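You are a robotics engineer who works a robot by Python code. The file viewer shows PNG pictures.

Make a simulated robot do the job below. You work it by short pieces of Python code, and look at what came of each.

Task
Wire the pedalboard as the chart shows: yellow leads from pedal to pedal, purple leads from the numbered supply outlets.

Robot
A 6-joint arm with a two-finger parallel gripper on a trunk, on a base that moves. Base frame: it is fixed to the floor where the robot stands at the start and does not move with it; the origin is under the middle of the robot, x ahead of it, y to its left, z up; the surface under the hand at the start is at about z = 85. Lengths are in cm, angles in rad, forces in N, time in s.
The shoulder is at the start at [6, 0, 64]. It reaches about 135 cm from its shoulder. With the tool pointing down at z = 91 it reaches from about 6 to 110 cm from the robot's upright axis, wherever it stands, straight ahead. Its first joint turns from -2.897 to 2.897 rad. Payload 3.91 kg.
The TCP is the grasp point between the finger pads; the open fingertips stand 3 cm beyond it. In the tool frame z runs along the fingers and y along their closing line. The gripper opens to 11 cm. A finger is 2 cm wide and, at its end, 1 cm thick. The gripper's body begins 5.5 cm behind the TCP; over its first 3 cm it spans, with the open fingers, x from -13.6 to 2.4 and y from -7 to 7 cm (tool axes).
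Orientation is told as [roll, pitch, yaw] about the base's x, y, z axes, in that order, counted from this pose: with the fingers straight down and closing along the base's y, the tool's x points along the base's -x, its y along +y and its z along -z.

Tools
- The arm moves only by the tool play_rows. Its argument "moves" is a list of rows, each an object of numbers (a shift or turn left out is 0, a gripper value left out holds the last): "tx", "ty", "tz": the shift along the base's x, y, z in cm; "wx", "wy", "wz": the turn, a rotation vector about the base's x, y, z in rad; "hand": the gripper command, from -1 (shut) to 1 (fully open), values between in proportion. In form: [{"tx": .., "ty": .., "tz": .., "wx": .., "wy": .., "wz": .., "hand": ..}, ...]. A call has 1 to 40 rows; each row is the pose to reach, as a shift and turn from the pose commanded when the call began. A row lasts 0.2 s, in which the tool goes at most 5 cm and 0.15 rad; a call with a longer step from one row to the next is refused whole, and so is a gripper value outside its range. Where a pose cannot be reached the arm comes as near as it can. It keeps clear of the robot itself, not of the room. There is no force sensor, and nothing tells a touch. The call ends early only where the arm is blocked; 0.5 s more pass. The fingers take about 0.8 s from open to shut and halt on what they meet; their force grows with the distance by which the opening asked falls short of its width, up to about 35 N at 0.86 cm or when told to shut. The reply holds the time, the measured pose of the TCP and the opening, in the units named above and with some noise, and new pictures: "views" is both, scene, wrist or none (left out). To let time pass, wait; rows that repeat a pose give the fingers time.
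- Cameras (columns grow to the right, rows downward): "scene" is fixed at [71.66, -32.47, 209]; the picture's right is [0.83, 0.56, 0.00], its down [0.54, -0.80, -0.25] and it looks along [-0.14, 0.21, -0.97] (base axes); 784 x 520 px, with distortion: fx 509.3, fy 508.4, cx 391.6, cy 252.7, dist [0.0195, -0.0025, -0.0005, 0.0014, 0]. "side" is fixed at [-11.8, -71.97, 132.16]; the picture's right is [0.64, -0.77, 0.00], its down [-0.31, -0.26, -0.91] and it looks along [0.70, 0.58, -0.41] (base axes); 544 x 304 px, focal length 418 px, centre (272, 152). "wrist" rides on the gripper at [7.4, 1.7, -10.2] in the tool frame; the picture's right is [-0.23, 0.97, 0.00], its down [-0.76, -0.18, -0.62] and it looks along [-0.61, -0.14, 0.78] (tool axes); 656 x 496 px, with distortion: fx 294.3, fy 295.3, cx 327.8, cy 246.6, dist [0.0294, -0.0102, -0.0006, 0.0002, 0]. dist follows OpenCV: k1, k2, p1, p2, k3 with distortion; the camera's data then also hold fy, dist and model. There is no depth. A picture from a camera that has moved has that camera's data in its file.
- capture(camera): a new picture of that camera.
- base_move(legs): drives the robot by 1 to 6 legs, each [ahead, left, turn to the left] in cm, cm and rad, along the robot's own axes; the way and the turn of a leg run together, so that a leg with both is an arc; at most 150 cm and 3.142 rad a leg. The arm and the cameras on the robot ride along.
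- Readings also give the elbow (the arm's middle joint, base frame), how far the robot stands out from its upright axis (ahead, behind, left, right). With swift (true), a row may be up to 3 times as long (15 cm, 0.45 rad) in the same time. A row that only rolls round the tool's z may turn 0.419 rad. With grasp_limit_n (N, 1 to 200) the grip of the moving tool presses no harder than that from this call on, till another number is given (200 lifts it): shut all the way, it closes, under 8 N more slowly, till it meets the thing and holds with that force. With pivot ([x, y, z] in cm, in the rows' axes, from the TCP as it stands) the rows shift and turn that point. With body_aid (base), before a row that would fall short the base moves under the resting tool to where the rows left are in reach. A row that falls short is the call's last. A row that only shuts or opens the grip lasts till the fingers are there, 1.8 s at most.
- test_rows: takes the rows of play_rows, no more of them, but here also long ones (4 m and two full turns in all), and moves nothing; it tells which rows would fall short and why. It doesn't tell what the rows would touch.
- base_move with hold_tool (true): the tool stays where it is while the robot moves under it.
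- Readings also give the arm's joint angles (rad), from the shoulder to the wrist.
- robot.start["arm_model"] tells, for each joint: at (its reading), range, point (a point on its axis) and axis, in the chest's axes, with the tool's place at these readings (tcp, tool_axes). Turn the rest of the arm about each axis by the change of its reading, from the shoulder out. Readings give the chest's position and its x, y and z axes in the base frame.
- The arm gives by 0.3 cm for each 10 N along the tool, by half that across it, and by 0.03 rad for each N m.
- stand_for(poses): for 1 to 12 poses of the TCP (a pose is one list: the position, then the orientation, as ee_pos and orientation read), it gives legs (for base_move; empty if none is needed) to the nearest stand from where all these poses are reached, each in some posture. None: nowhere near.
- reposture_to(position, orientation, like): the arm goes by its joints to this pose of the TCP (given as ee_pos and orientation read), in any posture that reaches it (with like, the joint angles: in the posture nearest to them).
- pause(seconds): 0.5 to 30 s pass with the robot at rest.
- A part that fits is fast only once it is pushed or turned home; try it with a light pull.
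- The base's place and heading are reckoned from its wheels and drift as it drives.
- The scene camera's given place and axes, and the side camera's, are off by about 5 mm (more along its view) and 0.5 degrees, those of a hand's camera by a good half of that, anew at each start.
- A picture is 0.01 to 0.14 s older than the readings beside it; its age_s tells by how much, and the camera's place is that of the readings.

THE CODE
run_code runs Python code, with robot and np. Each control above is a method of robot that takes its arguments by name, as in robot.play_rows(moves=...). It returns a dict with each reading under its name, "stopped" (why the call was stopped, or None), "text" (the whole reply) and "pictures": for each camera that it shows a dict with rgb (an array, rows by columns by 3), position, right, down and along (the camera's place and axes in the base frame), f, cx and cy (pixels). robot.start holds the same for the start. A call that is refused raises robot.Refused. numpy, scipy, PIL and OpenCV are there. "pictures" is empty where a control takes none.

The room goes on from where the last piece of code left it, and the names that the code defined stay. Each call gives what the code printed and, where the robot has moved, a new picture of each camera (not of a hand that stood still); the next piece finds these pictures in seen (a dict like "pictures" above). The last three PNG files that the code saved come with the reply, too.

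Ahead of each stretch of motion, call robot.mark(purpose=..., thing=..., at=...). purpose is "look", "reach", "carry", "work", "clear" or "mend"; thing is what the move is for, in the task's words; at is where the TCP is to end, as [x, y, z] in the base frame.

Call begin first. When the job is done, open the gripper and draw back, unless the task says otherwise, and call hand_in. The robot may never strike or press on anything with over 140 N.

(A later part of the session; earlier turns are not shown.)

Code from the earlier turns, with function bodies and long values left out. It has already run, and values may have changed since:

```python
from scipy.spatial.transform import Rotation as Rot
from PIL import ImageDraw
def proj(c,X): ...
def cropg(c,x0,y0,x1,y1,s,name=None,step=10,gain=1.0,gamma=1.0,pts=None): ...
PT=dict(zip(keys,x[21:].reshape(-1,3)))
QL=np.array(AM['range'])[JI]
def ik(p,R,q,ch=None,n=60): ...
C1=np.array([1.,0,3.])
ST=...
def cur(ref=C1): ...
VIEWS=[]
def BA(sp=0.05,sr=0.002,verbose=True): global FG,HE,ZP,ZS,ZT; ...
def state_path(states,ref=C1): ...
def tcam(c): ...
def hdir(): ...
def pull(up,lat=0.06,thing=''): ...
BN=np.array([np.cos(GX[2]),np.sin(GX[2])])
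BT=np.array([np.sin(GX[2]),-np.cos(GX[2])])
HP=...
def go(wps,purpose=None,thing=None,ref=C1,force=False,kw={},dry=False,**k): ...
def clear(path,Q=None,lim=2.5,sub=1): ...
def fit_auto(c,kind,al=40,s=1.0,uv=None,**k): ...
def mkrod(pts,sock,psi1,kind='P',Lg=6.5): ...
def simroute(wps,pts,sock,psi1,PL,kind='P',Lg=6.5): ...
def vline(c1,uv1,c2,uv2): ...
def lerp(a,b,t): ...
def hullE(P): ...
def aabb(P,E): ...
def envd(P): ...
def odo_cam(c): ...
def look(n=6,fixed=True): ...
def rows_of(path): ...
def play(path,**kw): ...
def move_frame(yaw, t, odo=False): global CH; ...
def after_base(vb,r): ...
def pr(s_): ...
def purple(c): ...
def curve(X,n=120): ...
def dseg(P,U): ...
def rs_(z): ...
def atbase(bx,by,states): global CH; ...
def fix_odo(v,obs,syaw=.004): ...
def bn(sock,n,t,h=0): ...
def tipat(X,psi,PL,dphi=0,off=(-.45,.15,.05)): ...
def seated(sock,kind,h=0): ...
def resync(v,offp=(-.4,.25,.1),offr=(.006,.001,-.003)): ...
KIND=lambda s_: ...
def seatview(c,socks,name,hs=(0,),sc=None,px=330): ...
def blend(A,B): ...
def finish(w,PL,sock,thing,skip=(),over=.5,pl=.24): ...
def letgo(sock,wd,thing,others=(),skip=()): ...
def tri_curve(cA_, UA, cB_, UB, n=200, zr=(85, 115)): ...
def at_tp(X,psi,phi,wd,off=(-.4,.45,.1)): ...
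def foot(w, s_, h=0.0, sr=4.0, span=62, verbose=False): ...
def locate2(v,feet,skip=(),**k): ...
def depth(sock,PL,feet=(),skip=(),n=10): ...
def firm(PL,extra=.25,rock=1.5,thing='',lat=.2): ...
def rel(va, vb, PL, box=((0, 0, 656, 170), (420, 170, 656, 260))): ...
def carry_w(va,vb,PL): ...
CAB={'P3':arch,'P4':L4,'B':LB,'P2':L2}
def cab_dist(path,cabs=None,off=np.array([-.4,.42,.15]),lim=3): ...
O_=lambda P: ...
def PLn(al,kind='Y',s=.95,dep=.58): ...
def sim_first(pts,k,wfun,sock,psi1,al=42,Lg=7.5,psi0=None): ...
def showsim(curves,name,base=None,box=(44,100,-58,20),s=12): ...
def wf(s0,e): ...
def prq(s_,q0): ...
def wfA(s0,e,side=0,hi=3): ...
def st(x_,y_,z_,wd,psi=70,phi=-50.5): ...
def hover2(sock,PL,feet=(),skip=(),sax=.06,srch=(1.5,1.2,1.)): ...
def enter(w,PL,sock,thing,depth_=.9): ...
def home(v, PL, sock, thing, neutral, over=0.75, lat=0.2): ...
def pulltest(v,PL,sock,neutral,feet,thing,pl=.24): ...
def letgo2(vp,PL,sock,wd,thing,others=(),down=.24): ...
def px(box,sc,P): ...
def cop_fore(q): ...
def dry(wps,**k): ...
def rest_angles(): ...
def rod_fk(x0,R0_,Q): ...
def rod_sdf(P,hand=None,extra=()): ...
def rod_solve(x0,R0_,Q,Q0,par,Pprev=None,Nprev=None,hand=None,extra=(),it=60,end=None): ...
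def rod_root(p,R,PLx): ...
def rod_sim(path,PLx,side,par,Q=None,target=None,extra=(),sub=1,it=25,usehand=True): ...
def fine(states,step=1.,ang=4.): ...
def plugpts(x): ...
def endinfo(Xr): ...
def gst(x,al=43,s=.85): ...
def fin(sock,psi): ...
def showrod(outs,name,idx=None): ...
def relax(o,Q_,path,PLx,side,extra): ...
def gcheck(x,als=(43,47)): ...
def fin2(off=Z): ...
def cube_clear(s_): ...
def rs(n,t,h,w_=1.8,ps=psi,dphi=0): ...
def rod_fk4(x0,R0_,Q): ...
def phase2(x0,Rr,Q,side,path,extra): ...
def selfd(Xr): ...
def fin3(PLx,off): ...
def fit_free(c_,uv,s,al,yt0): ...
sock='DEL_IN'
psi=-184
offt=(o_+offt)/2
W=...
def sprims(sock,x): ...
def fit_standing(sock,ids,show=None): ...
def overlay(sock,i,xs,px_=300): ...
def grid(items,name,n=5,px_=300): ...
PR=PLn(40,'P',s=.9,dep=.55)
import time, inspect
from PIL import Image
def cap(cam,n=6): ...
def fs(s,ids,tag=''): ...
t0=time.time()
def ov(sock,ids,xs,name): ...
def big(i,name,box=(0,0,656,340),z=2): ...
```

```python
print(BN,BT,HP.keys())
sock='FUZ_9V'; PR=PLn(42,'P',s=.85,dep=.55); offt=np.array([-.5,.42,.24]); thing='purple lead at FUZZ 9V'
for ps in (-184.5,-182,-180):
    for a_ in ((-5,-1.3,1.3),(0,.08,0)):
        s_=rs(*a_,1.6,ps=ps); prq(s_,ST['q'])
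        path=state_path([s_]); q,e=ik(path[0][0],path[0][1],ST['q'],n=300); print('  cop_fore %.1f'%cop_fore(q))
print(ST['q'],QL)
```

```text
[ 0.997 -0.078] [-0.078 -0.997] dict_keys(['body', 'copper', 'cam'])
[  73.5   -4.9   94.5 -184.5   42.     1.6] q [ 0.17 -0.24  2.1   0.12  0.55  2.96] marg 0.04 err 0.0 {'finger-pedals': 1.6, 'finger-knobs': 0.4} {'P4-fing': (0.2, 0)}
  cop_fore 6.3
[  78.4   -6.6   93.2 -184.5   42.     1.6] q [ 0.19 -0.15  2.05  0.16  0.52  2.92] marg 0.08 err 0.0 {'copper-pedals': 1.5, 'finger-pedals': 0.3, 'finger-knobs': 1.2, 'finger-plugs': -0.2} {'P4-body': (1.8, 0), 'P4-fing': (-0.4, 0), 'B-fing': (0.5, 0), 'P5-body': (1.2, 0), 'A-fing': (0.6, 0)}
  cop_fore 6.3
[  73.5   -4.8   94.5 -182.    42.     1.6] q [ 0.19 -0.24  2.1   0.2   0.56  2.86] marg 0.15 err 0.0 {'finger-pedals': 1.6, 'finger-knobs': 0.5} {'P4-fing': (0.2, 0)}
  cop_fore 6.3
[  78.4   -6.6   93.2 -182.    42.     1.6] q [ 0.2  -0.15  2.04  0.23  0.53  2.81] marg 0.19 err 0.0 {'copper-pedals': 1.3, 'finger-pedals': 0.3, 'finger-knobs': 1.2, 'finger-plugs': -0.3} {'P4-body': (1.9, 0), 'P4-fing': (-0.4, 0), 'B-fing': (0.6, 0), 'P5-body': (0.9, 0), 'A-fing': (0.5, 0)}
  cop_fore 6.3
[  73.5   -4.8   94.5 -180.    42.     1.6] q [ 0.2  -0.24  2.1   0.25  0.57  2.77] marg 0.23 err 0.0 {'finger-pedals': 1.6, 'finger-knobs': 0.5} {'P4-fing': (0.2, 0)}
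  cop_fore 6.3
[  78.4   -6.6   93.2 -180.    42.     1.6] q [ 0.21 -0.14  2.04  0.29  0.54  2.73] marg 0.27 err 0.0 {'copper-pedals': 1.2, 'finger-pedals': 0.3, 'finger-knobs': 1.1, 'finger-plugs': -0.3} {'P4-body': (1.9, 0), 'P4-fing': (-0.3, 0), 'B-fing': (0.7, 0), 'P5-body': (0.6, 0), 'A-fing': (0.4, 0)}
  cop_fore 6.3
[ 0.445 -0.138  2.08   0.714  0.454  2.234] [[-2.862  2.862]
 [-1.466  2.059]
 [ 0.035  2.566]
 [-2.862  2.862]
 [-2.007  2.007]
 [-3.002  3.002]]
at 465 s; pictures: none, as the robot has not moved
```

```python
Wf=[w.copy() for w in W]
ps=-183
Wm=[Wf[0],Wf[1],np.array([70.0,-17.9,101.2,-184,50,1.62]),np.array([69.6,-11.8,100.6,-183.5,45,1.6]),rs(-6.3,1.7,3.4,1.6,ps),rs(-3.6,1.7,1.75,1.6,ps),rs(-2.3,1.2,1.2,1.6,ps),rs(-2.0,-.08,1.0,1.6,ps)]
for w in Wm: print(np.round(w,2))
path=dry(Wm,vmax=3.0,amax=1.2)
for p,R,s in path: print(np.round(s,1), cab_dist([(p,R,s)],lim=1.0), clear([(p+offt,R,s)],lim=.8))
```

```text
[  76.83  -19.07   93.63 -184.     50.28    1.62]
[  74.53  -18.93   95.55 -184.     50.28    1.62]
[  70.    -17.9   101.2  -184.     50.      1.62]
[  69.6  -11.8  100.6 -183.5   45.     1.6]
[  72.     -7.74   96.65 -183.     42.      1.6 ]
[  74.69   -7.95   95.   -183.     42.      1.6 ]
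[  76.03   -7.55   94.45 -183.     42.      1.6 ]
[  76.43   -6.3    94.25 -183.     42.      1.6 ]
rows 13 ikerr 0.01 margin [2.363 1.165 0.485 2.154 1.351 0.142] qend [ 0.198 -0.185  2.062  0.197  0.546  2.86 ]
{'copper-pedals': (1.7, 0), 'finger-pedals': (0.6, 0), 'finger-knobs': (0.4, 10), 'finger-plugs': (-0.1, 0)}
cop-fore 6.3 {'P4-fing': (-0.9, 12), 'B-fing': (1.5, 12), 'P2-fing': (1.4, 0), 'P5-body': (0.5, 0), 'P5-fing': (-0.5, 3), 'A-fing': (1.6, 11)}
[  76.6  -19.1   93.8 -184.    50.3    1.6] {'P5-body': (0.5, 0), 'P5-fing': (0.2, 0)} {'finger-knobs': (0.6, 0), 'finger-plugs': (0.2, 0)}
[  75.3  -19.    94.8 -184.    50.3    1.6] {'P5-fing': (0.2, 0)} {'finger-knobs': (0.5, 0)}
[  73.6  -18.8   96.6 -184.    50.3    1.6] {'P5-fing': (-0.0, 0)} {}
[  71.9  -18.6   98.8 -184.    50.2    1.6] {'P5-fing': (-0.5, 0)} {}
[  70.2  -18.1  101.  -184.    50.1    1.6] {} {}
[  69.7  -15.5  101.1 -183.8   48.1    1.6] {} {}
[  69.6  -12.7  100.8 -183.6   45.8    1.6] {} {}
[  69.9  -10.2   99.8 -183.3   43.8    1.6] {} {}
[  71.    -8.3   97.9 -183.1   42.4    1.6] {} {}
[  72.8   -7.8   96.  -183.    42.     1.6] {} {}
[  75.    -7.9   94.9 -183.    42.     1.6] {'P4-fing': (0.6, 0)} {'finger-knobs': (0.6, 0)}
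[  76.3   -7.1   94.3 -183.    42.     1.6] {'P4-fing': (-0.3, 0)} {'finger-knobs': (0.2, 0)}
[  76.4   -6.3   94.2 -183.    42.     1.6] {'P4-fing': (-0.9, 0)} {'finger-knobs': (0.2, 0)}
at 465 s; pictures: none, as the robot has not moved
```

```python
v=look(6)
sc_,sd_=v['scene'],v['side']
UA=np.array([(918,642),(935,632),(960,616),(1000,590),(1022,570),(1032,548),(1028,530),(1012,531),(990,553)])/2-.25
cropg(sc_,440,240,540,340,9,gamma=.8,step=10,pts=UA).save('f0.png')
cropg(sd_,265,25,345,125,9,gamma=.8,step=10).save('f1.png')
print(proj(sd_,np.array([PT['DEL_OUT']+[0,0,3.6],PT['REV_IN']+[0,0,3.6]])))
```

```text
view 215 camTCP-cmd [-0.348  0.179  0.189] dR [ 0.004 -0.002 -0.002]
[[314.699 114.88 ]
 [277.526 103.884]]
at 465 s; pictures: f0.png, f1.png
```

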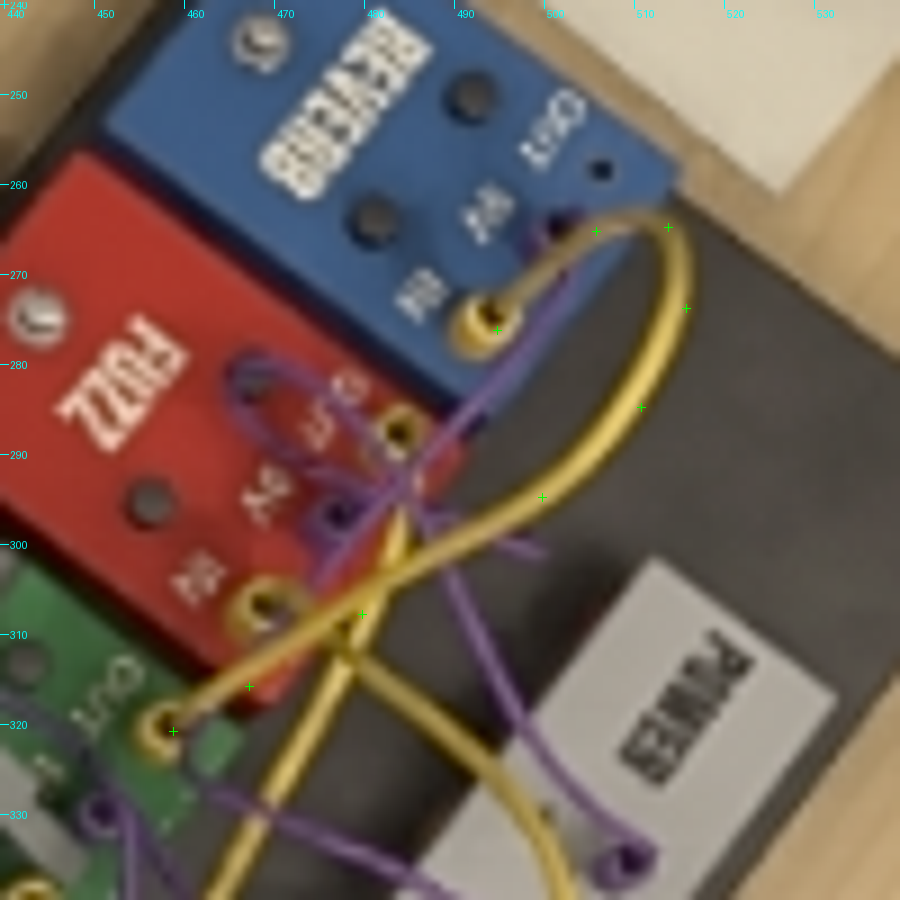

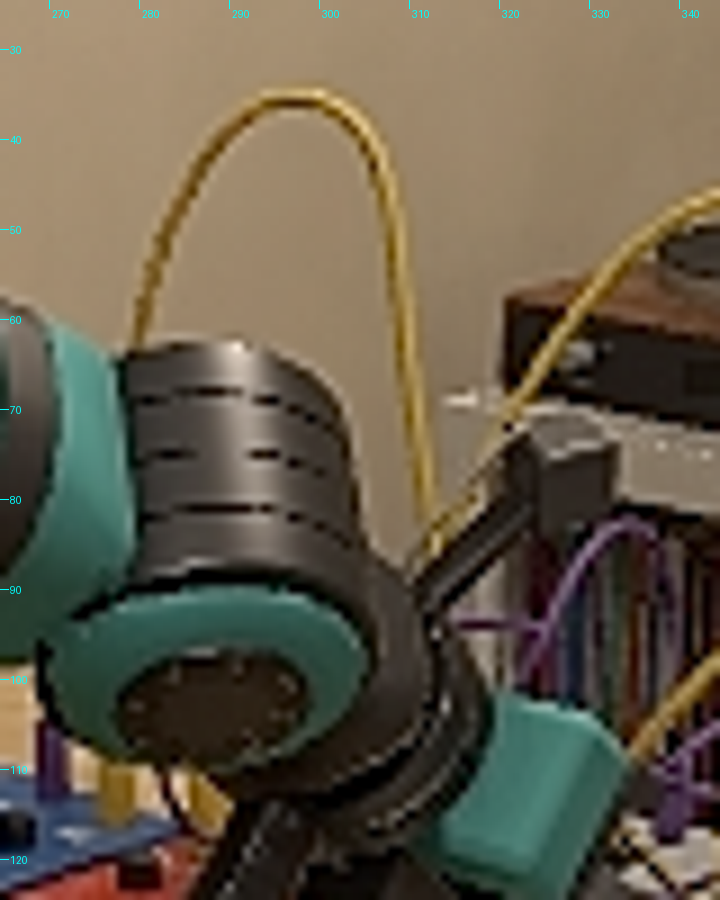

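```python
Wm=[Wf[0],Wf[1],np.array([70.0,-17.9,101.2,-184,50,1.62]),np.array([69.6,-11.8,100.6,-183.5,45,1.6]),rs(-6.3,1.7,3.6,1.6,ps),rs(-3.6,1.7,1.95,1.6,ps),rs(-2.3,1.2,1.45,1.6,ps),rs(-2.0,-.08,1.3,1.6,ps)]
out=go(Wm,'mend',thing,vmax=2.8,amax=1.3)
v=look(12)
cropg(v['wrist'],130,40,530,330,3,'f0.png',gamma=.7,step=50)
```

```text
rows 13 ikerr 0.01 margin [2.363 1.164 0.487 2.154 1.349 0.14 ] qend [ 0.198 -0.186  2.057  0.195  0.552  2.862]
{'copper-pedals': (1.7, 0), 'finger-pedals': (0.6, 0), 'finger-knobs': (0.6, 11), 'finger-plugs': (-0.1, 0)}
t 468.5 ee-cmd [-0.389  0.226  0.171] dR [ 0.003 -0.    -0.001] grip 1.6 q [ 0.195 -0.199  2.063  0.192  0.559  2.868]
view 216 camTCP-cmd [-0.387  0.147  0.203] dR [0.005 0.003 0.001]
at 469 s; pictures: scene, wrist, side, f0.png
```

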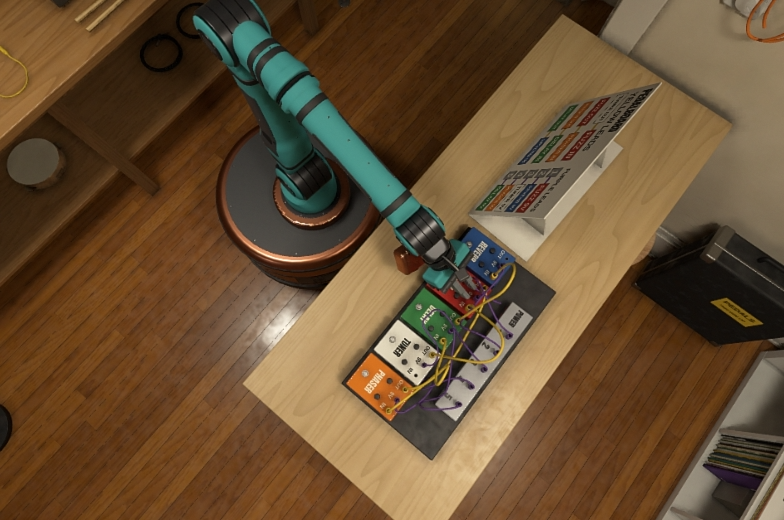

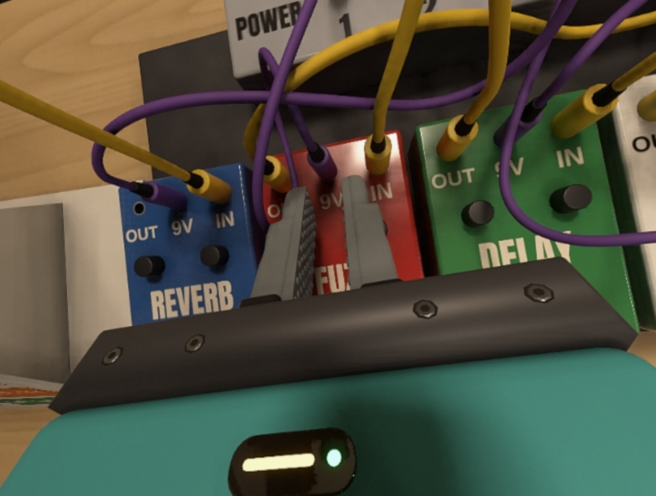

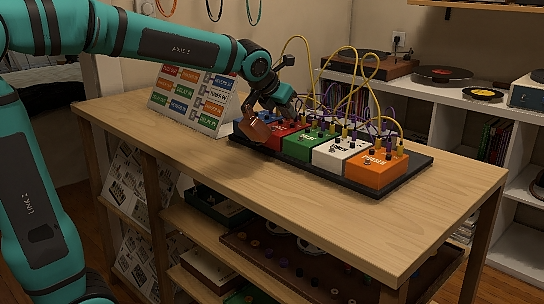

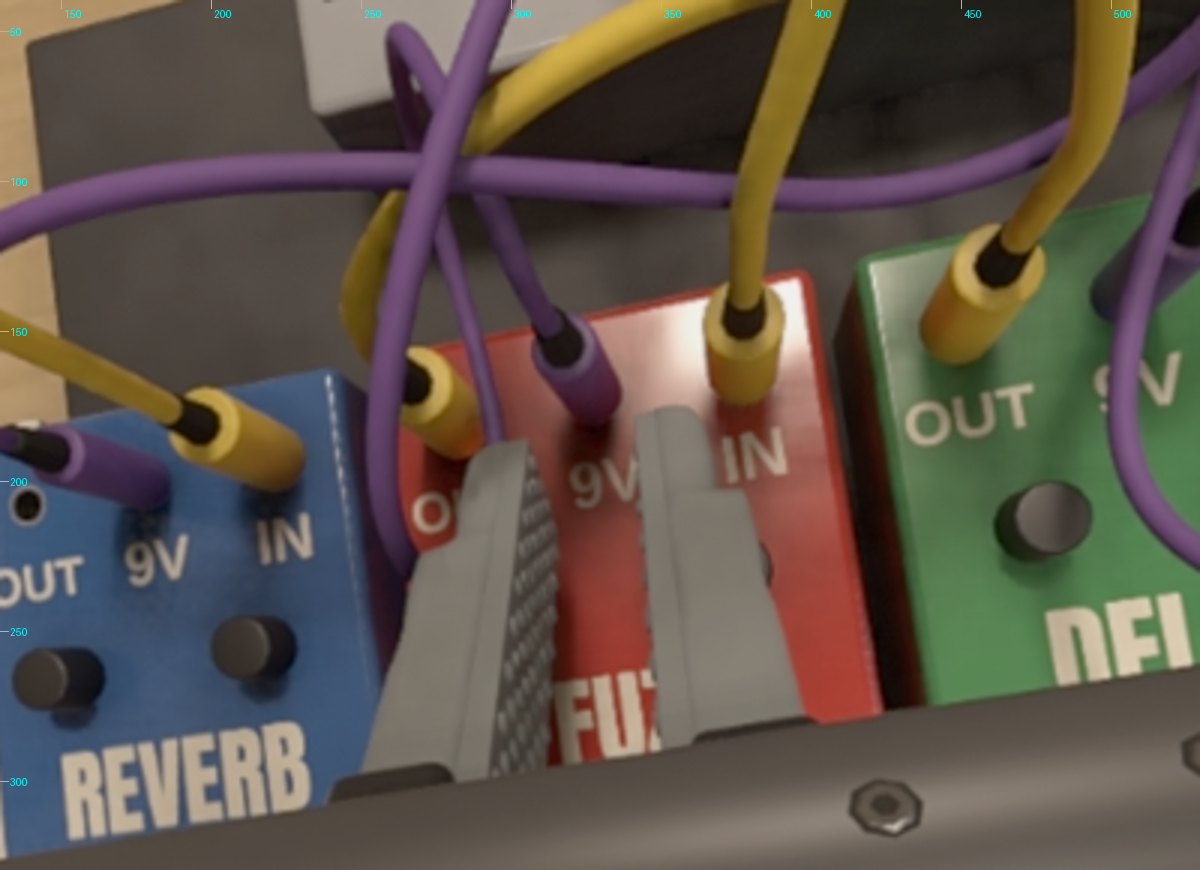

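```python
w,f=locate2(v,['REV_IN','FUZ_IN','DEL_OUT','DEL_IN','REV_9V'],skip=[sock],sp=.3,sr=.006)
print(len(f),list(f) if hasattr(f,'keys') else '')
p,R=w['hand']; print('hand-cmd',(p+R@C1)-(ST['p']+ST['R']@C1),'w' in v)
i=len(VIEWS)-1
x=fs('FUZ_9V',[i],'now'); x2=fs('FUZ_9V',[177,190,209,i],'now')
ov('FUZ_9V',[i,177],[[0,0,0,0,0],x2,[.3,0,0,0,0]],'f0.png')
seatview(w,['REV_9V','REV_IN','FUZ_OUT','FUZ_9V','FUZ_IN','DEL_OUT','DEL_9V','DEL_IN'],'f1.png')
```

```text
no sockets
REV_IN offset [ 2.72 -1.84] n 45 inl 35
FUZ_IN offset [ 2.12 -1.14] n 44 inl 40
DEL_OUT offset [ 1.8  -0.89] n 45 inl 37
DEL_IN offset [ 0.76 -1.29] n 43 inl 36
REV_9V offset [ 2.11 -1.95] n 40 inl 37
dh [-0.08   0.158  0.099 -0.004  0.     0.002] {'REV_IN': [-0.3, 0.1], 'FUZ_IN': [0.0, -0.2], 'DEL_OUT': [-0.0, -0.2], 'DEL_IN': [0.0, 0.7], 'REV_9V': [0.2, 0.1]}
5 ['REV_IN', 'FUZ_IN', 'DEL_OUT', 'DEL_IN', 'REV_9V']
hand-cmd [-0.472  0.311  0.292] True
now 216 - 216 : FUZ_9V 1 views dz 0.05 lean x 2.9 y 2.6 deg
now 177 - 216 : FUZ_9V 4 views dz 0.26 lean x 1.8 y 1.7 deg
at 469 s; pictures: f0.png, f1.png
```

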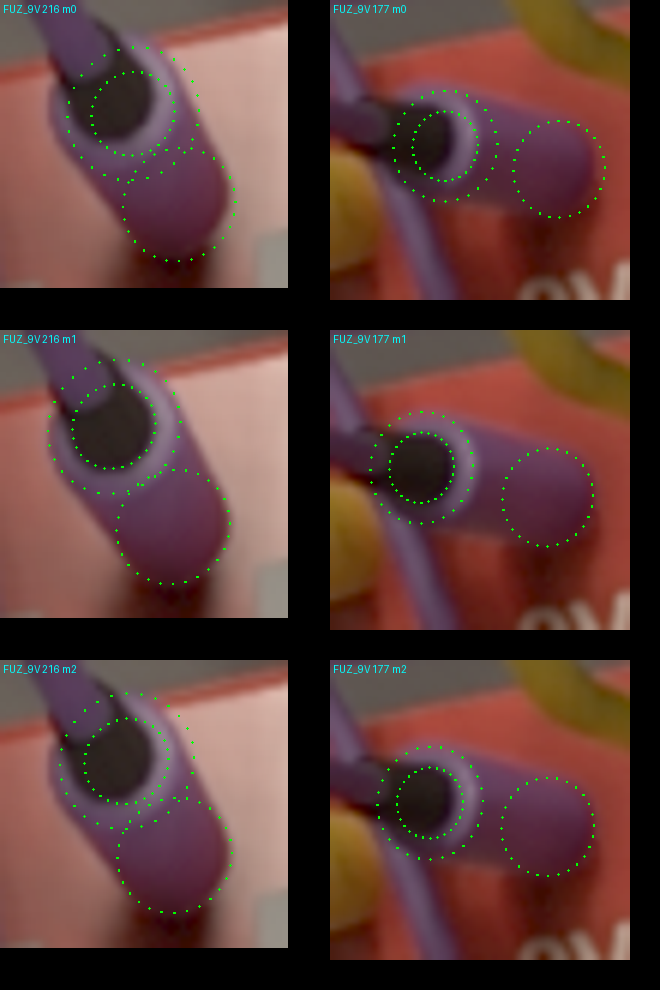

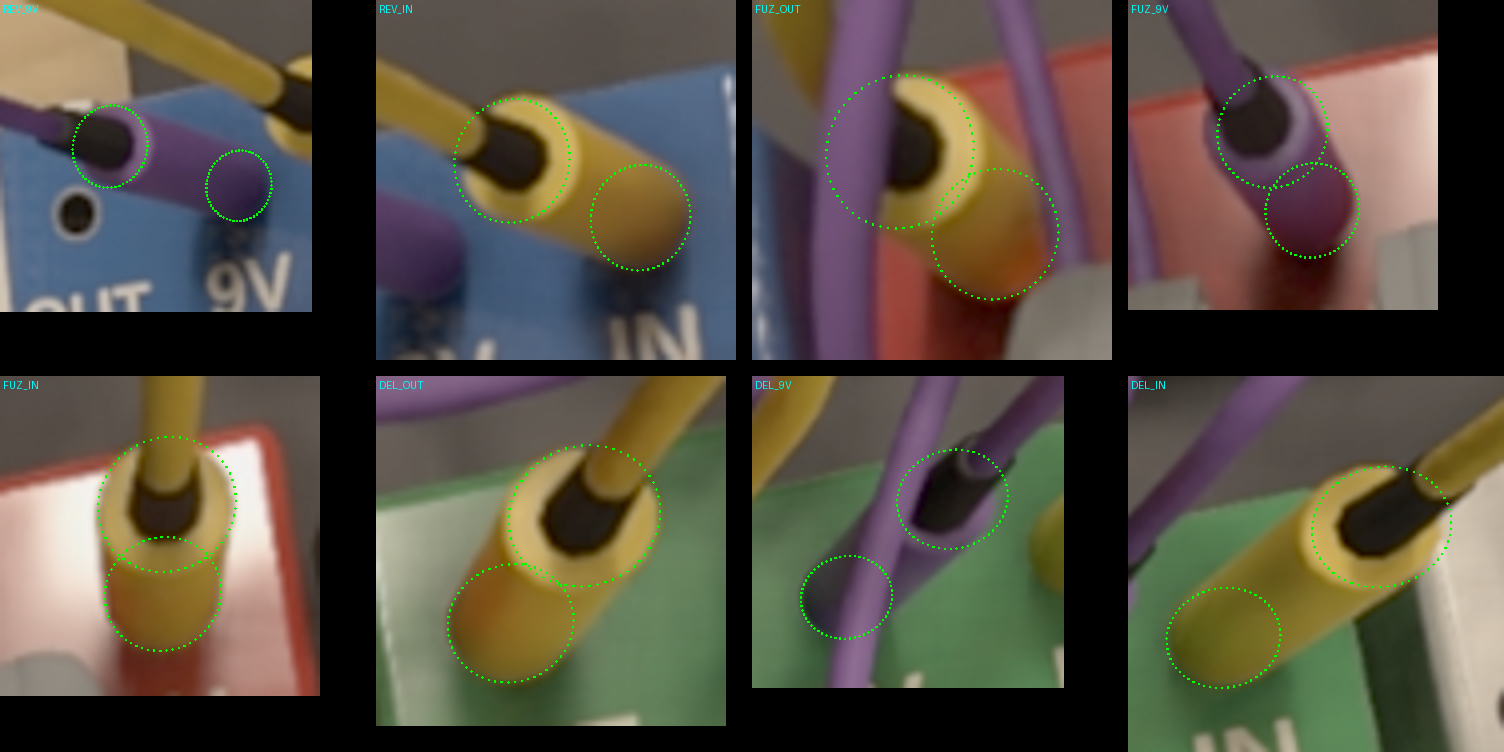

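```python
offt=np.array([-.472,.315,.28])
S=[rs(-1.35,-.07,.85,1.6,ps),rs(-.45,-.07,.3,1.6,ps),rs(.03,-.07,.08,1.6,ps),rs(.03,-.03,.06,1.6,ps),rs(.03,-.03,.06,0,ps)]
path=state_path(S); print(clear([(p_+offt,R_,s_) for p_,R_,s_ in path],lim=1.))
robot.mark(purpose='mend',thing=thing,at=[float(t) for t in path[-1][0]]); out=play(path)
v=look(12)
cropg(v['wrist'],200,90,450,290,5,'f0.png',gamma=.7,step=50)
PL=fit_auto(v['wrist'],'P',al=42,s=.85)
feet=['REV_IN','FUZ_IN','DEL_OUT','DEL_IN','REV_9V']
v0=depth(sock,PL,feet)
```

```text
{'finger-knobs': (0.6, 0), 'finger-plugs': (-0.0, 4), 'finger-pedals': (0.6, 3)}
t 470.1 ee-cmd [-0.381  0.216  0.211] dR [ 0.003  0.004 -0.001] grip 1.05 q [ 0.188 -0.159  2.051  0.194  0.532  2.868]
view 217 camTCP-cmd [-0.348  0.148  0.051] dR [0.003 0.002 0.001]
E [ 1.208 -0.007  1.905] axial -0.10 tilt 1.6 ytilt 0.6 tip [-1.205  0.03   4.44 ] {'front': (18, 0.18), 'rear': (48, 0.42), 'base': (25, 0.08)}
start [321.5 188.5] corner ahead of rear face 0.95, axis above corner 0.60
view 218 camTCP-cmd [-0.348  0.148  0.051] dR [0.003 0.002 0.001]
n 6 face [-0.01  0.03  0.21] refit rear 2.91 axis [-0.028 -0.008] low 0.62 hand-cmd [-0.41  0.33  0.33]
at 470 s; pictures: scene, wrist, side, f0.png
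```

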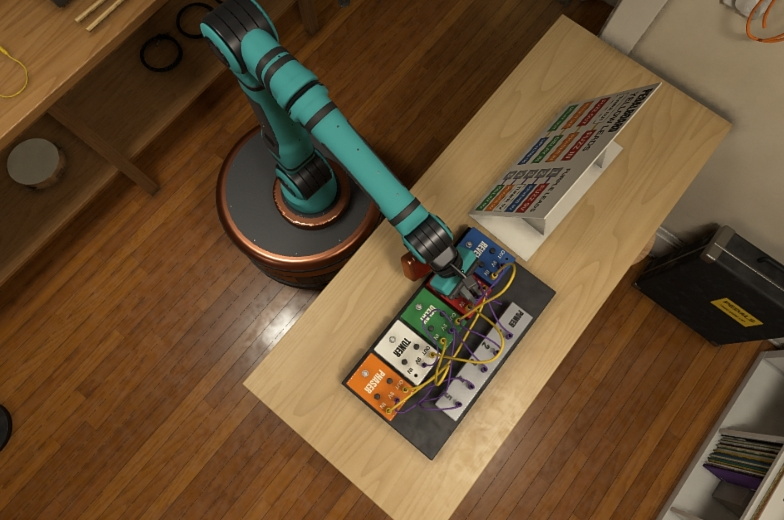

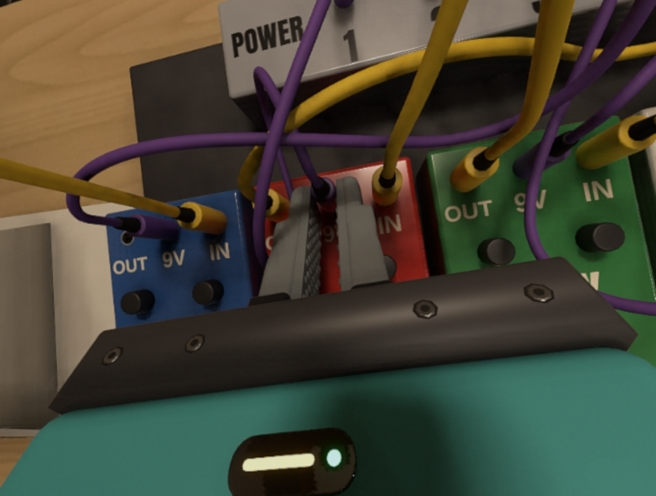

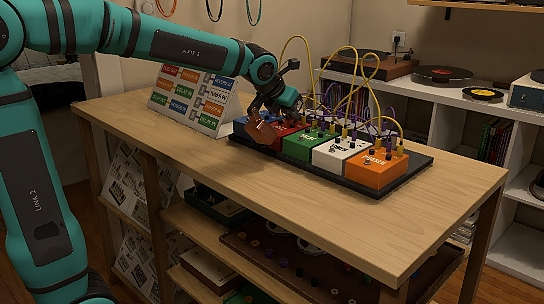

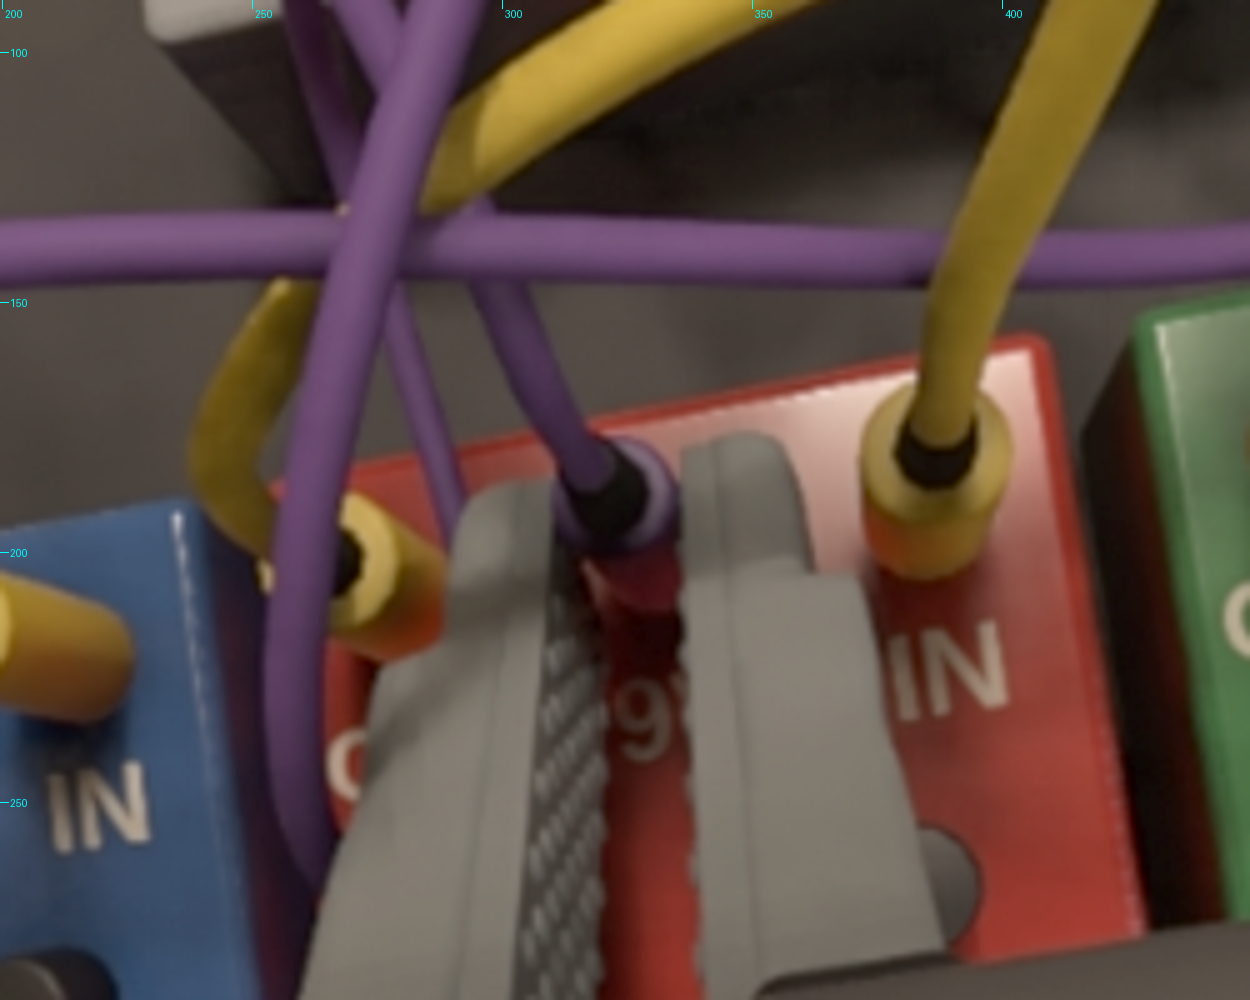

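```python
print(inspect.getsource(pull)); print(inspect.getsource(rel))
neutral=np.array([-.44,.32,.29])
v1,rise=pulltest(v0,PL,sock,neutral,feet,thing,pl=.32)
```

```text
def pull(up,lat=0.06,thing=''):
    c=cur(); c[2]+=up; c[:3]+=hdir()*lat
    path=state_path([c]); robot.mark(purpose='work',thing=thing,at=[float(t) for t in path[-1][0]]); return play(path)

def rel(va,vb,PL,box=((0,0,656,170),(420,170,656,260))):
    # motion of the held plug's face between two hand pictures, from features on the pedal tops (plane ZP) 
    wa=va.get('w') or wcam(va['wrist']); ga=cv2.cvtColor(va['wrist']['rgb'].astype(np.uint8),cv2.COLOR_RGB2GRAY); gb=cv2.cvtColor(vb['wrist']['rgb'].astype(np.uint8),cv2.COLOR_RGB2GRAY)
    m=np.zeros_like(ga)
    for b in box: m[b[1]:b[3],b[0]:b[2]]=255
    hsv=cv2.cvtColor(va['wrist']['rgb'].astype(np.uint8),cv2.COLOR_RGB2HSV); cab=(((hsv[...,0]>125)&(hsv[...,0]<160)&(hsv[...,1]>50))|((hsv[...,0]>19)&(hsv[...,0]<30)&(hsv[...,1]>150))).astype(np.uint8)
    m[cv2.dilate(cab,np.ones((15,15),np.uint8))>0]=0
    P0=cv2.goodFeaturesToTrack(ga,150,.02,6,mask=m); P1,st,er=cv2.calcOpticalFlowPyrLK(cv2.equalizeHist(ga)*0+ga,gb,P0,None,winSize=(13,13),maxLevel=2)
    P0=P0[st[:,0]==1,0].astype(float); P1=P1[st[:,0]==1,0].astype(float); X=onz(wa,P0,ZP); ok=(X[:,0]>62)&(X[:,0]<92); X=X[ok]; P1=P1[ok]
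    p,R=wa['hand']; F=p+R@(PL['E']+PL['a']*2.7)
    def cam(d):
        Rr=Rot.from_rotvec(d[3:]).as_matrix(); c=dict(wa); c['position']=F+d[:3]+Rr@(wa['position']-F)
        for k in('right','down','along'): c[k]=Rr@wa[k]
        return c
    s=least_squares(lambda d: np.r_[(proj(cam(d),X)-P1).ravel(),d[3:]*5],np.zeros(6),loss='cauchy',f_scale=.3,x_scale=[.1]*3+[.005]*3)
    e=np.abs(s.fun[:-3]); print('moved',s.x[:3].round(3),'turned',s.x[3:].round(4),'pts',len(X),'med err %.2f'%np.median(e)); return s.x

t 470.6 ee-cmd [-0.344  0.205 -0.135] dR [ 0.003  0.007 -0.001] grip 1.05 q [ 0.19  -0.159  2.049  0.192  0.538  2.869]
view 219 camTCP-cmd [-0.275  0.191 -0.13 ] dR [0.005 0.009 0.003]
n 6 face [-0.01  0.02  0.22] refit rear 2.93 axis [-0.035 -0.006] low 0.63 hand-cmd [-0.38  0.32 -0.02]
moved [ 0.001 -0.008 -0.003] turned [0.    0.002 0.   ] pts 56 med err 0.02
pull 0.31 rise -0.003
at 471 s; pictures: scene, wrist, side
```

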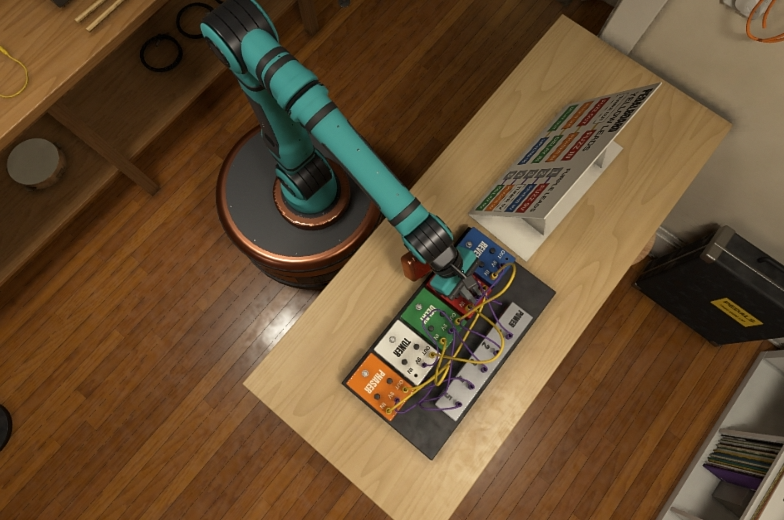

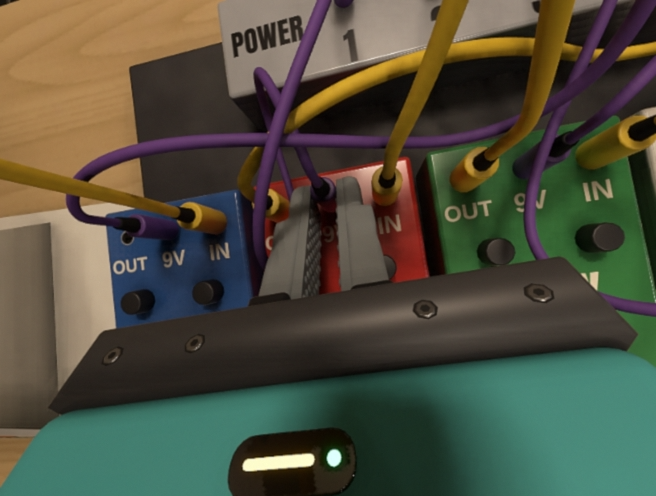

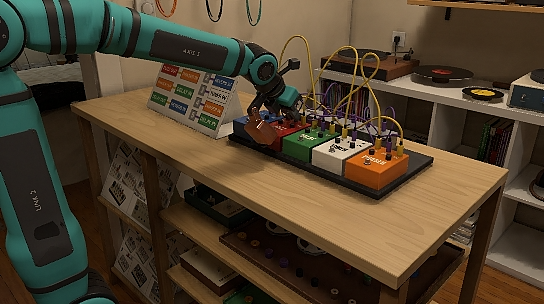

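```python
Fr=PL['E']+PL['a']*2.7; c=cur(Fr); H=.31; S=[]
for k,dz in ((.0,H+.05),(.55,H+.1+.42),(1.,H+.1+.75)):
    s=c.copy(); s[2]-=dz; s[:3]-=hdir()*(.04+.75*k*.2); S.append(s)
path=state_path(S,Fr)
robot.mark(purpose='work',thing=thing+', press home',at=[float(t) for t in path[-1][0]]); out=play(path)
v2=depth(sock,PL,feet); d=rel(v1,v2,PL); print(v2['P']['E'],v1['P']['E'],PL['E'])
```

```text
t 471.4 ee-cmd [-0.494  0.335  0.665] dR [ 0.    -0.011 -0.002] grip 1.05 q [ 0.188 -0.161  2.061  0.199  0.51   2.864]
view 220 camTCP-cmd [-0.581  0.175  0.843] dR [ 0.003 -0.01   0.   ]
n 5 face [-0.02  0.01  0.01] refit rear 2.79 axis [-0.015 -0.007] low 0.41 hand-cmd [-0.58  0.32  0.93]
moved [-0.015 -0.003 -0.18 ] turned [-0.003 -0.017 -0.002] pts 57 med err 0.06
[1.242 0.011 1.838] [ 1.214 -0.003  1.888] [ 1.208 -0.007  1.905]
at 471 s; pictures: scene, wrist, side
```

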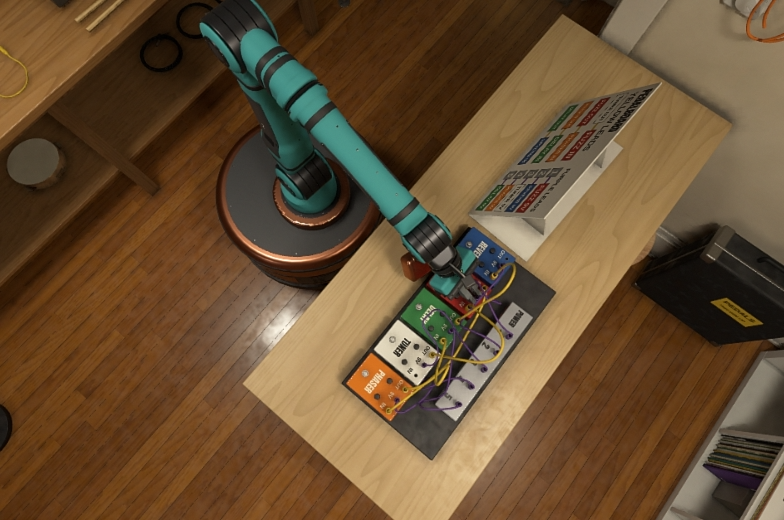

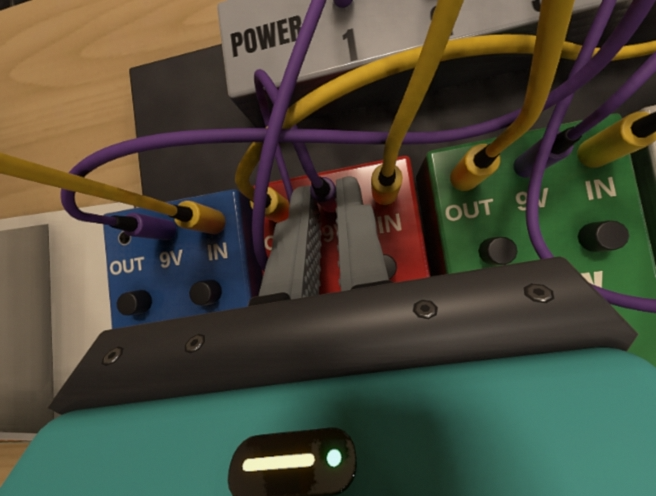

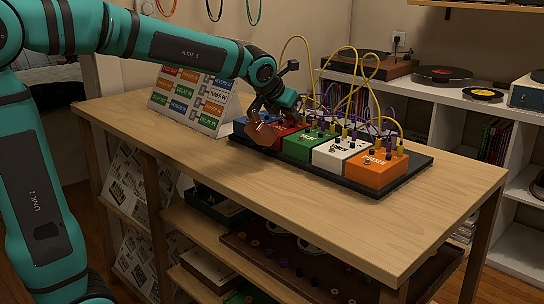

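```python
def row(i):
    v=VIEWS[i]; w=v.get('w'); 
    pc,Rc=v['cmd']; p,R=(w or v)['hand']
    a=p+R@C1; b=pc+Rc@C1
    print(i,'C1 z meas %.2f cmd %.2f  diff'%(a[2]-ZP,b[2]-ZP),np.round(a-b,2),'dR',np.round(Rot.from_matrix(R@Rc.T).as_rotvec(),3))
for nm,ids in (('PHA9',[5,6,7]),('S4',[11,12,13]),('REV9',[36,37,38,39]),('S2',[43,44,45]),('DEL9',[53,54,55]),('S5',[64,65,66]),('FUZ9',[77,78,79]),('TUN9',[103,104,105,106,107,112,113,114,115,116,117,118]),('S3',[124,125,126,127,128,143,144,145,146,147]),('S1',[137,138,139,140,141]),('DEL9m',[191,192,193,194,195]),('now',[218,219,220])):
    print(nm)
    for i in ids: row(i)
```

```text
PHA9
5 C1 z meas 2.93 cmd 2.92  diff [-0.46  0.19  0.01] dR [ 0.007  0.002 -0.001]
6 C1 z meas 1.76 cmd 1.30  diff [-0.5   0.2   0.46] dR [ 0.008 -0.003  0.   ]
7 C1 z meas 1.72 cmd 1.90  diff [-0.42  0.19 -0.17] dR [ 0.01   0.005 -0.001]
S4
11 C1 z meas 4.06 cmd 3.99  diff [-0.43  0.07  0.07] dR [-0.001 -0.001  0.001]
12 C1 z meas 2.06 cmd 1.52  diff [-0.42 -0.    0.55] dR [0.006 0.001 0.001]
13 C1 z meas 2.06 cmd 2.12  diff [-0.41  0.07 -0.06] dR [-0.001  0.006  0.002]
REV9
36 C1 z meas 3.86 cmd 3.81  diff [-0.53 -0.01  0.05] dR [ 0.004  0.003 -0.002]
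37 C1 z meas 3.19 cmd 3.08  diff [-0.56  0.01  0.11] dR [0.002 0.005 0.   ]
38 C1 z meas 2.01 cmd 1.50  diff [-0.6   0.    0.51] dR [-0.002 -0.006 -0.001]
39 C1 z meas 1.98 cmd 2.05  diff [-0.5   0.   -0.06] dR [-0.003  0.006 -0.003]
S2
43 C1 z meas 3.93 cmd 4.01  diff [-0.46  0.09 -0.08] dR [-0.003 -0.002  0.001]
44 C1 z meas 2.12 cmd 1.75  diff [-0.46  0.17  0.37] dR [-0.007  0.003 -0.   ]
45 C1 z meas 2.07 cmd 2.35  diff [-0.5   0.1  -0.28] dR [ 0.001  0.002 -0.001]
DEL9
53 C1 z meas 3.83 cmd 3.81  diff [-0.5   0.    0.02] dR [0.006 0.002 0.001]
54 C1 z meas 1.83 cmd 1.41  diff [-0.55  0.04  0.42] dR [-0.  0.  0.]
55 C1 z meas 1.80 cmd 1.96  diff [-0.48  0.   -0.15] dR [0.002 0.006 0.   ]
S5
64 C1 z meas 4.04 cmd 3.93  diff [-0.41  0.14  0.11] dR [-0.     0.001  0.   ]
65 C1 z meas 1.78 cmd 1.36  diff [-0.33  0.25  0.42] dR [-0.006  0.002  0.002]
66 C1 z meas 1.77 cmd 1.82  diff [-0.36  0.19 -0.05] dR [0.    0.002 0.001]
FUZ9
77 C1 z meas 3.98 cmd 3.94  diff [-0.47  0.29  0.04] dR [0.008 0.004 0.   ]
78 C1 z meas 2.15 cmd 1.45  diff [-0.56  0.3   0.7 ] dR [ 0.007 -0.01   0.001]
79 C1 z meas 1.94 cmd 2.28  diff [-0.44  0.28 -0.34] dR [0.014 0.01  0.001]
TUN9
103 C1 z meas 2.71 cmd 2.71  diff [-0.47  0.39  0.  ] dR [0.006 0.004 0.003]
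104 C1 z meas 1.68 cmd 1.02  diff [-0.44  0.4   0.65] dR [0.005 0.001 0.004]
105 C1 z meas 2.35 cmd 2.17  diff [-0.34  0.41  0.17] dR [0.008 0.005 0.004]
106 C1 z meas 1.79 cmd 1.22  diff [-0.42  0.39  0.57] dR [ 0.004 -0.006  0.002]
107 C1 z meas 1.77 cmd 1.92  diff [-0.32  0.38 -0.15] dR [0.006 0.006 0.003]
112 C1 z meas 2.45 cmd 2.22  diff [-0.35  0.51  0.22] dR [0.008 0.003 0.004]
113 C1 z meas 2.45 cmd 2.14  diff [-0.45  0.55  0.31] dR [0.004 0.001 0.004]
114 C1 z meas 3.12 cmd 2.94  diff [-0.36  0.51  0.18] dR [0.004 0.002 0.003]
115 C1 z meas 3.12 cmd 2.88  diff [-0.36  0.45  0.24] dR [0.004 0.001 0.004]
116 C1 z meas 2.01 cmd 1.16  diff [-0.49  0.45  0.85] dR [ 0.002 -0.011  0.003]
117 C1 z meas 2.01 cmd 2.01  diff [-0.35  0.44 -0.  ] dR [0.004 0.006 0.004]
118 C1 z meas 2.00 cmd 1.76  diff [-0.46  0.46  0.24] dR [0.005 0.006 0.004]
S3
124 C1 z meas 2.90 cmd 2.90  diff [-0.33  0.54  0.  ] dR [ 0.002 -0.004  0.003]
125 C1 z meas 1.80 cmd 1.21  diff [-0.27  0.58  0.59] dR [-0.004 -0.001  0.003]
126 C1 z meas 1.86 cmd 2.04  diff [-0.39  0.47 -0.17] dR [ 0.01  -0.007  0.001]
127 C1 z meas 1.96 cmd 1.80  diff [-0.44  0.43  0.16] dR [-0.001 -0.005  0.001]
128 C1 z meas 1.95 cmd 1.80  diff [-0.44  0.43  0.16] dR [-0.001 -0.005  0.002]
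143 C1 z meas 2.18 cmd 2.01  diff [-0.39  0.41  0.16] dR [ 0.001 -0.002 -0.001]
144 C1 z meas 3.24 cmd 2.96  diff [-0.32  0.44  0.27] dR [ 0.001 -0.004  0.   ]
145 C1 z meas 1.87 cmd 0.90  diff [-0.2   0.56  0.97] dR [-0.008 -0.001  0.003]
146 C1 z meas 1.88 cmd 1.87  diff [-0.32  0.43  0.01] dR [ 0.    -0.001  0.002]
147 C1 z meas 1.80 cmd 1.63  diff [-0.38  0.5   0.17] dR [ 0.002 -0.004  0.003]
S1
137 C1 z meas 3.66 cmd 3.36  diff [-0.46  0.47  0.3 ] dR [-0.007 -0.002  0.003]
138 C1 z meas 1.86 cmd 0.97  diff [-0.26  0.54  0.89] dR [-0.009 -0.003  0.003]
139 C1 z meas 1.68 cmd 0.72  diff [-0.36  0.62  0.96] dR [-0.011 -0.     0.003]
140 C1 z meas 1.67 cmd 1.76  diff [-0.46  0.44 -0.08] dR [0.003 0.    0.001]
141 C1 z meas 1.66 cmd 1.46  diff [-0.47  0.51  0.21] dR [-0.003 -0.002  0.002]
DEL9m
191 C1 z meas 1.87 cmd 1.56  diff [-0.46  0.37  0.31] dR [0.004 0.002 0.001]
192 C1 z meas 1.80 cmd 1.51  diff [-0.45  0.38  0.29] dR [0.008 0.003 0.001]
193 C1 z meas 1.74 cmd 0.81  diff [-0.61  0.37  0.93] dR [ 0.008 -0.01   0.002]
194 C1 z meas 1.73 cmd 1.71  diff [-0.42  0.36  0.02] dR [0.01  0.01  0.003]
195 C1 z meas 1.79 cmd 1.47  diff [-0.39  0.29  0.32] dR [ 0.01  -0.001  0.004]
now
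218 C1 z meas 1.95 cmd 1.63  diff [-0.41  0.33  0.32] dR [0.001 0.002 0.006]
219 C1 z meas 1.96 cmd 1.99  diff [-0.37  0.32 -0.03] dR [0.002 0.009 0.006]
220 C1 z meas 1.77 cmd 0.83  diff [-0.6   0.32  0.94] dR [ 0.001 -0.01   0.003]
at 471 s; pictures: none, as the robot has not moved
```

```python
v3,rise=pulltest(v2,PL,sock,neutral,feet,thing,pl=.24)
print(v3['P']['E'],v2['P']['E'])
```

```text
t 472.0 ee-cmd [-0.295  0.317 -0.188] dR [0.002 0.002 0.002] grip 1.05 q [ 0.188 -0.161  2.054  0.19   0.527  2.871]
view 221 camTCP-cmd [-0.476  0.187 -0.058] dR [0.003 0.002 0.   ]
n 5 face [-0.02  0.01  0.04] refit rear 2.76 axis [-0.028 -0.   ] low 0.45 hand-cmd [-0.44  0.31  0.08]
moved [ 0.001 -0.008 -0.012] turned [-0.001  0.01   0.001] pts 54 med err 0.05
pull 0.21 rise -0.012
[1.22  0.003 1.889] [1.242 0.011 1.838]
at 472 s; pictures: scene, wrist, side
```

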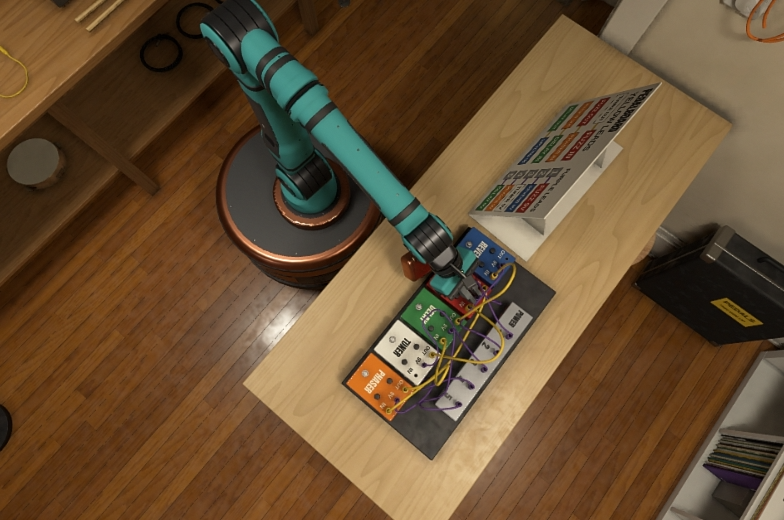

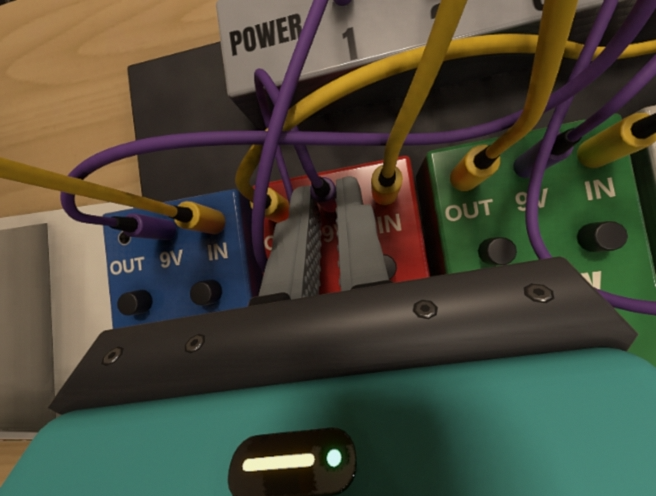

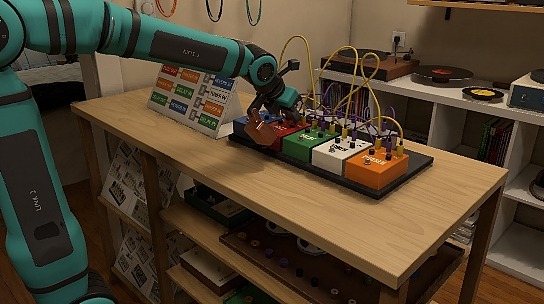

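```python
v4,w4=letgo2(v3,PL,sock,1.5,thing,others=['FUZ_OUT','FUZ_IN','REV_IN'],down=.21)
w4b,f=locate2(v4,feet,skip=[sock],sp=.3,sr=.006)
p,R=w4b['hand']; print('hand-cmd',(p+R@C1)-(ST['p']+ST['R']@C1), 'plug in tool', R.T@(PT[sock]+[0,0,1.5]-p))
Pq=fit_auto(v4['wrist'],'P',al=42,s=.95,uv=proj(tcam(v4['wrist']),v3['P']['E']),sax=.15)
print('rear',p+R@Pq['E']-PT[sock],'axis',R@Pq['a'])
cropg(v4['wrist'],200,90,450,290,5,'f0.png',gamma=.7,step=50)
```

```text
t 472.8 ee-cmd [-0.345  0.407  0.102] dR [-0.001  0.003 -0.003] grip 1.46 q [ 0.187 -0.161  2.056  0.187  0.529  2.875]
view 222 camTCP-cmd [-0.512  0.464  0.197] dR [0.002 0.004 0.001]
moved [-0.106  0.103 -0.006] turned [-0.001  0.002 -0.   ] pts 57 med err 0.06
REV_IN offset [0.17 0.55] n 43 inl 36
FUZ_IN offset [-1.17  1.51] n 43 inl 38
DEL_OUT offset [-1.6   1.72] n 45 inl 35
DEL_IN offset [-3.26  0.9 ] n 40 inl 27
REV_9V offset [1.63 0.  ] n 31 inl 17
dh [-0.011 -0.054  0.087 -0.003  0.     0.003] {'REV_OUT': [0.1, 0.1], 'REV_IN': [-0.2, -0.1], 'FUZ_IN': [0.2, -0.2], 'DEL_OUT': [-0.1, 0.0], 'DEL_IN': [0.0, 1.6]}
hand-cmd [-0.529  0.419  0.272] plug in tool [0.422 0.127 2.848]
E [1.289 0.107 1.973] axial -0.01 tilt 1.5 ytilt 0.4 tip [-1.12   0.134  4.512] {'front': (21, 0.11), 'rear': (49, 0.23), 'base': (29, 0.11)}
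start [321.566 188.45 ] corner ahead of rear face 0.96, axis above corner 0.50
rear [0.065 0.019 2.73 ] axis [-0.031 -0.008 -0.999]
at 473 s; pictures: scene, wrist, side, a.png, f0.png
```

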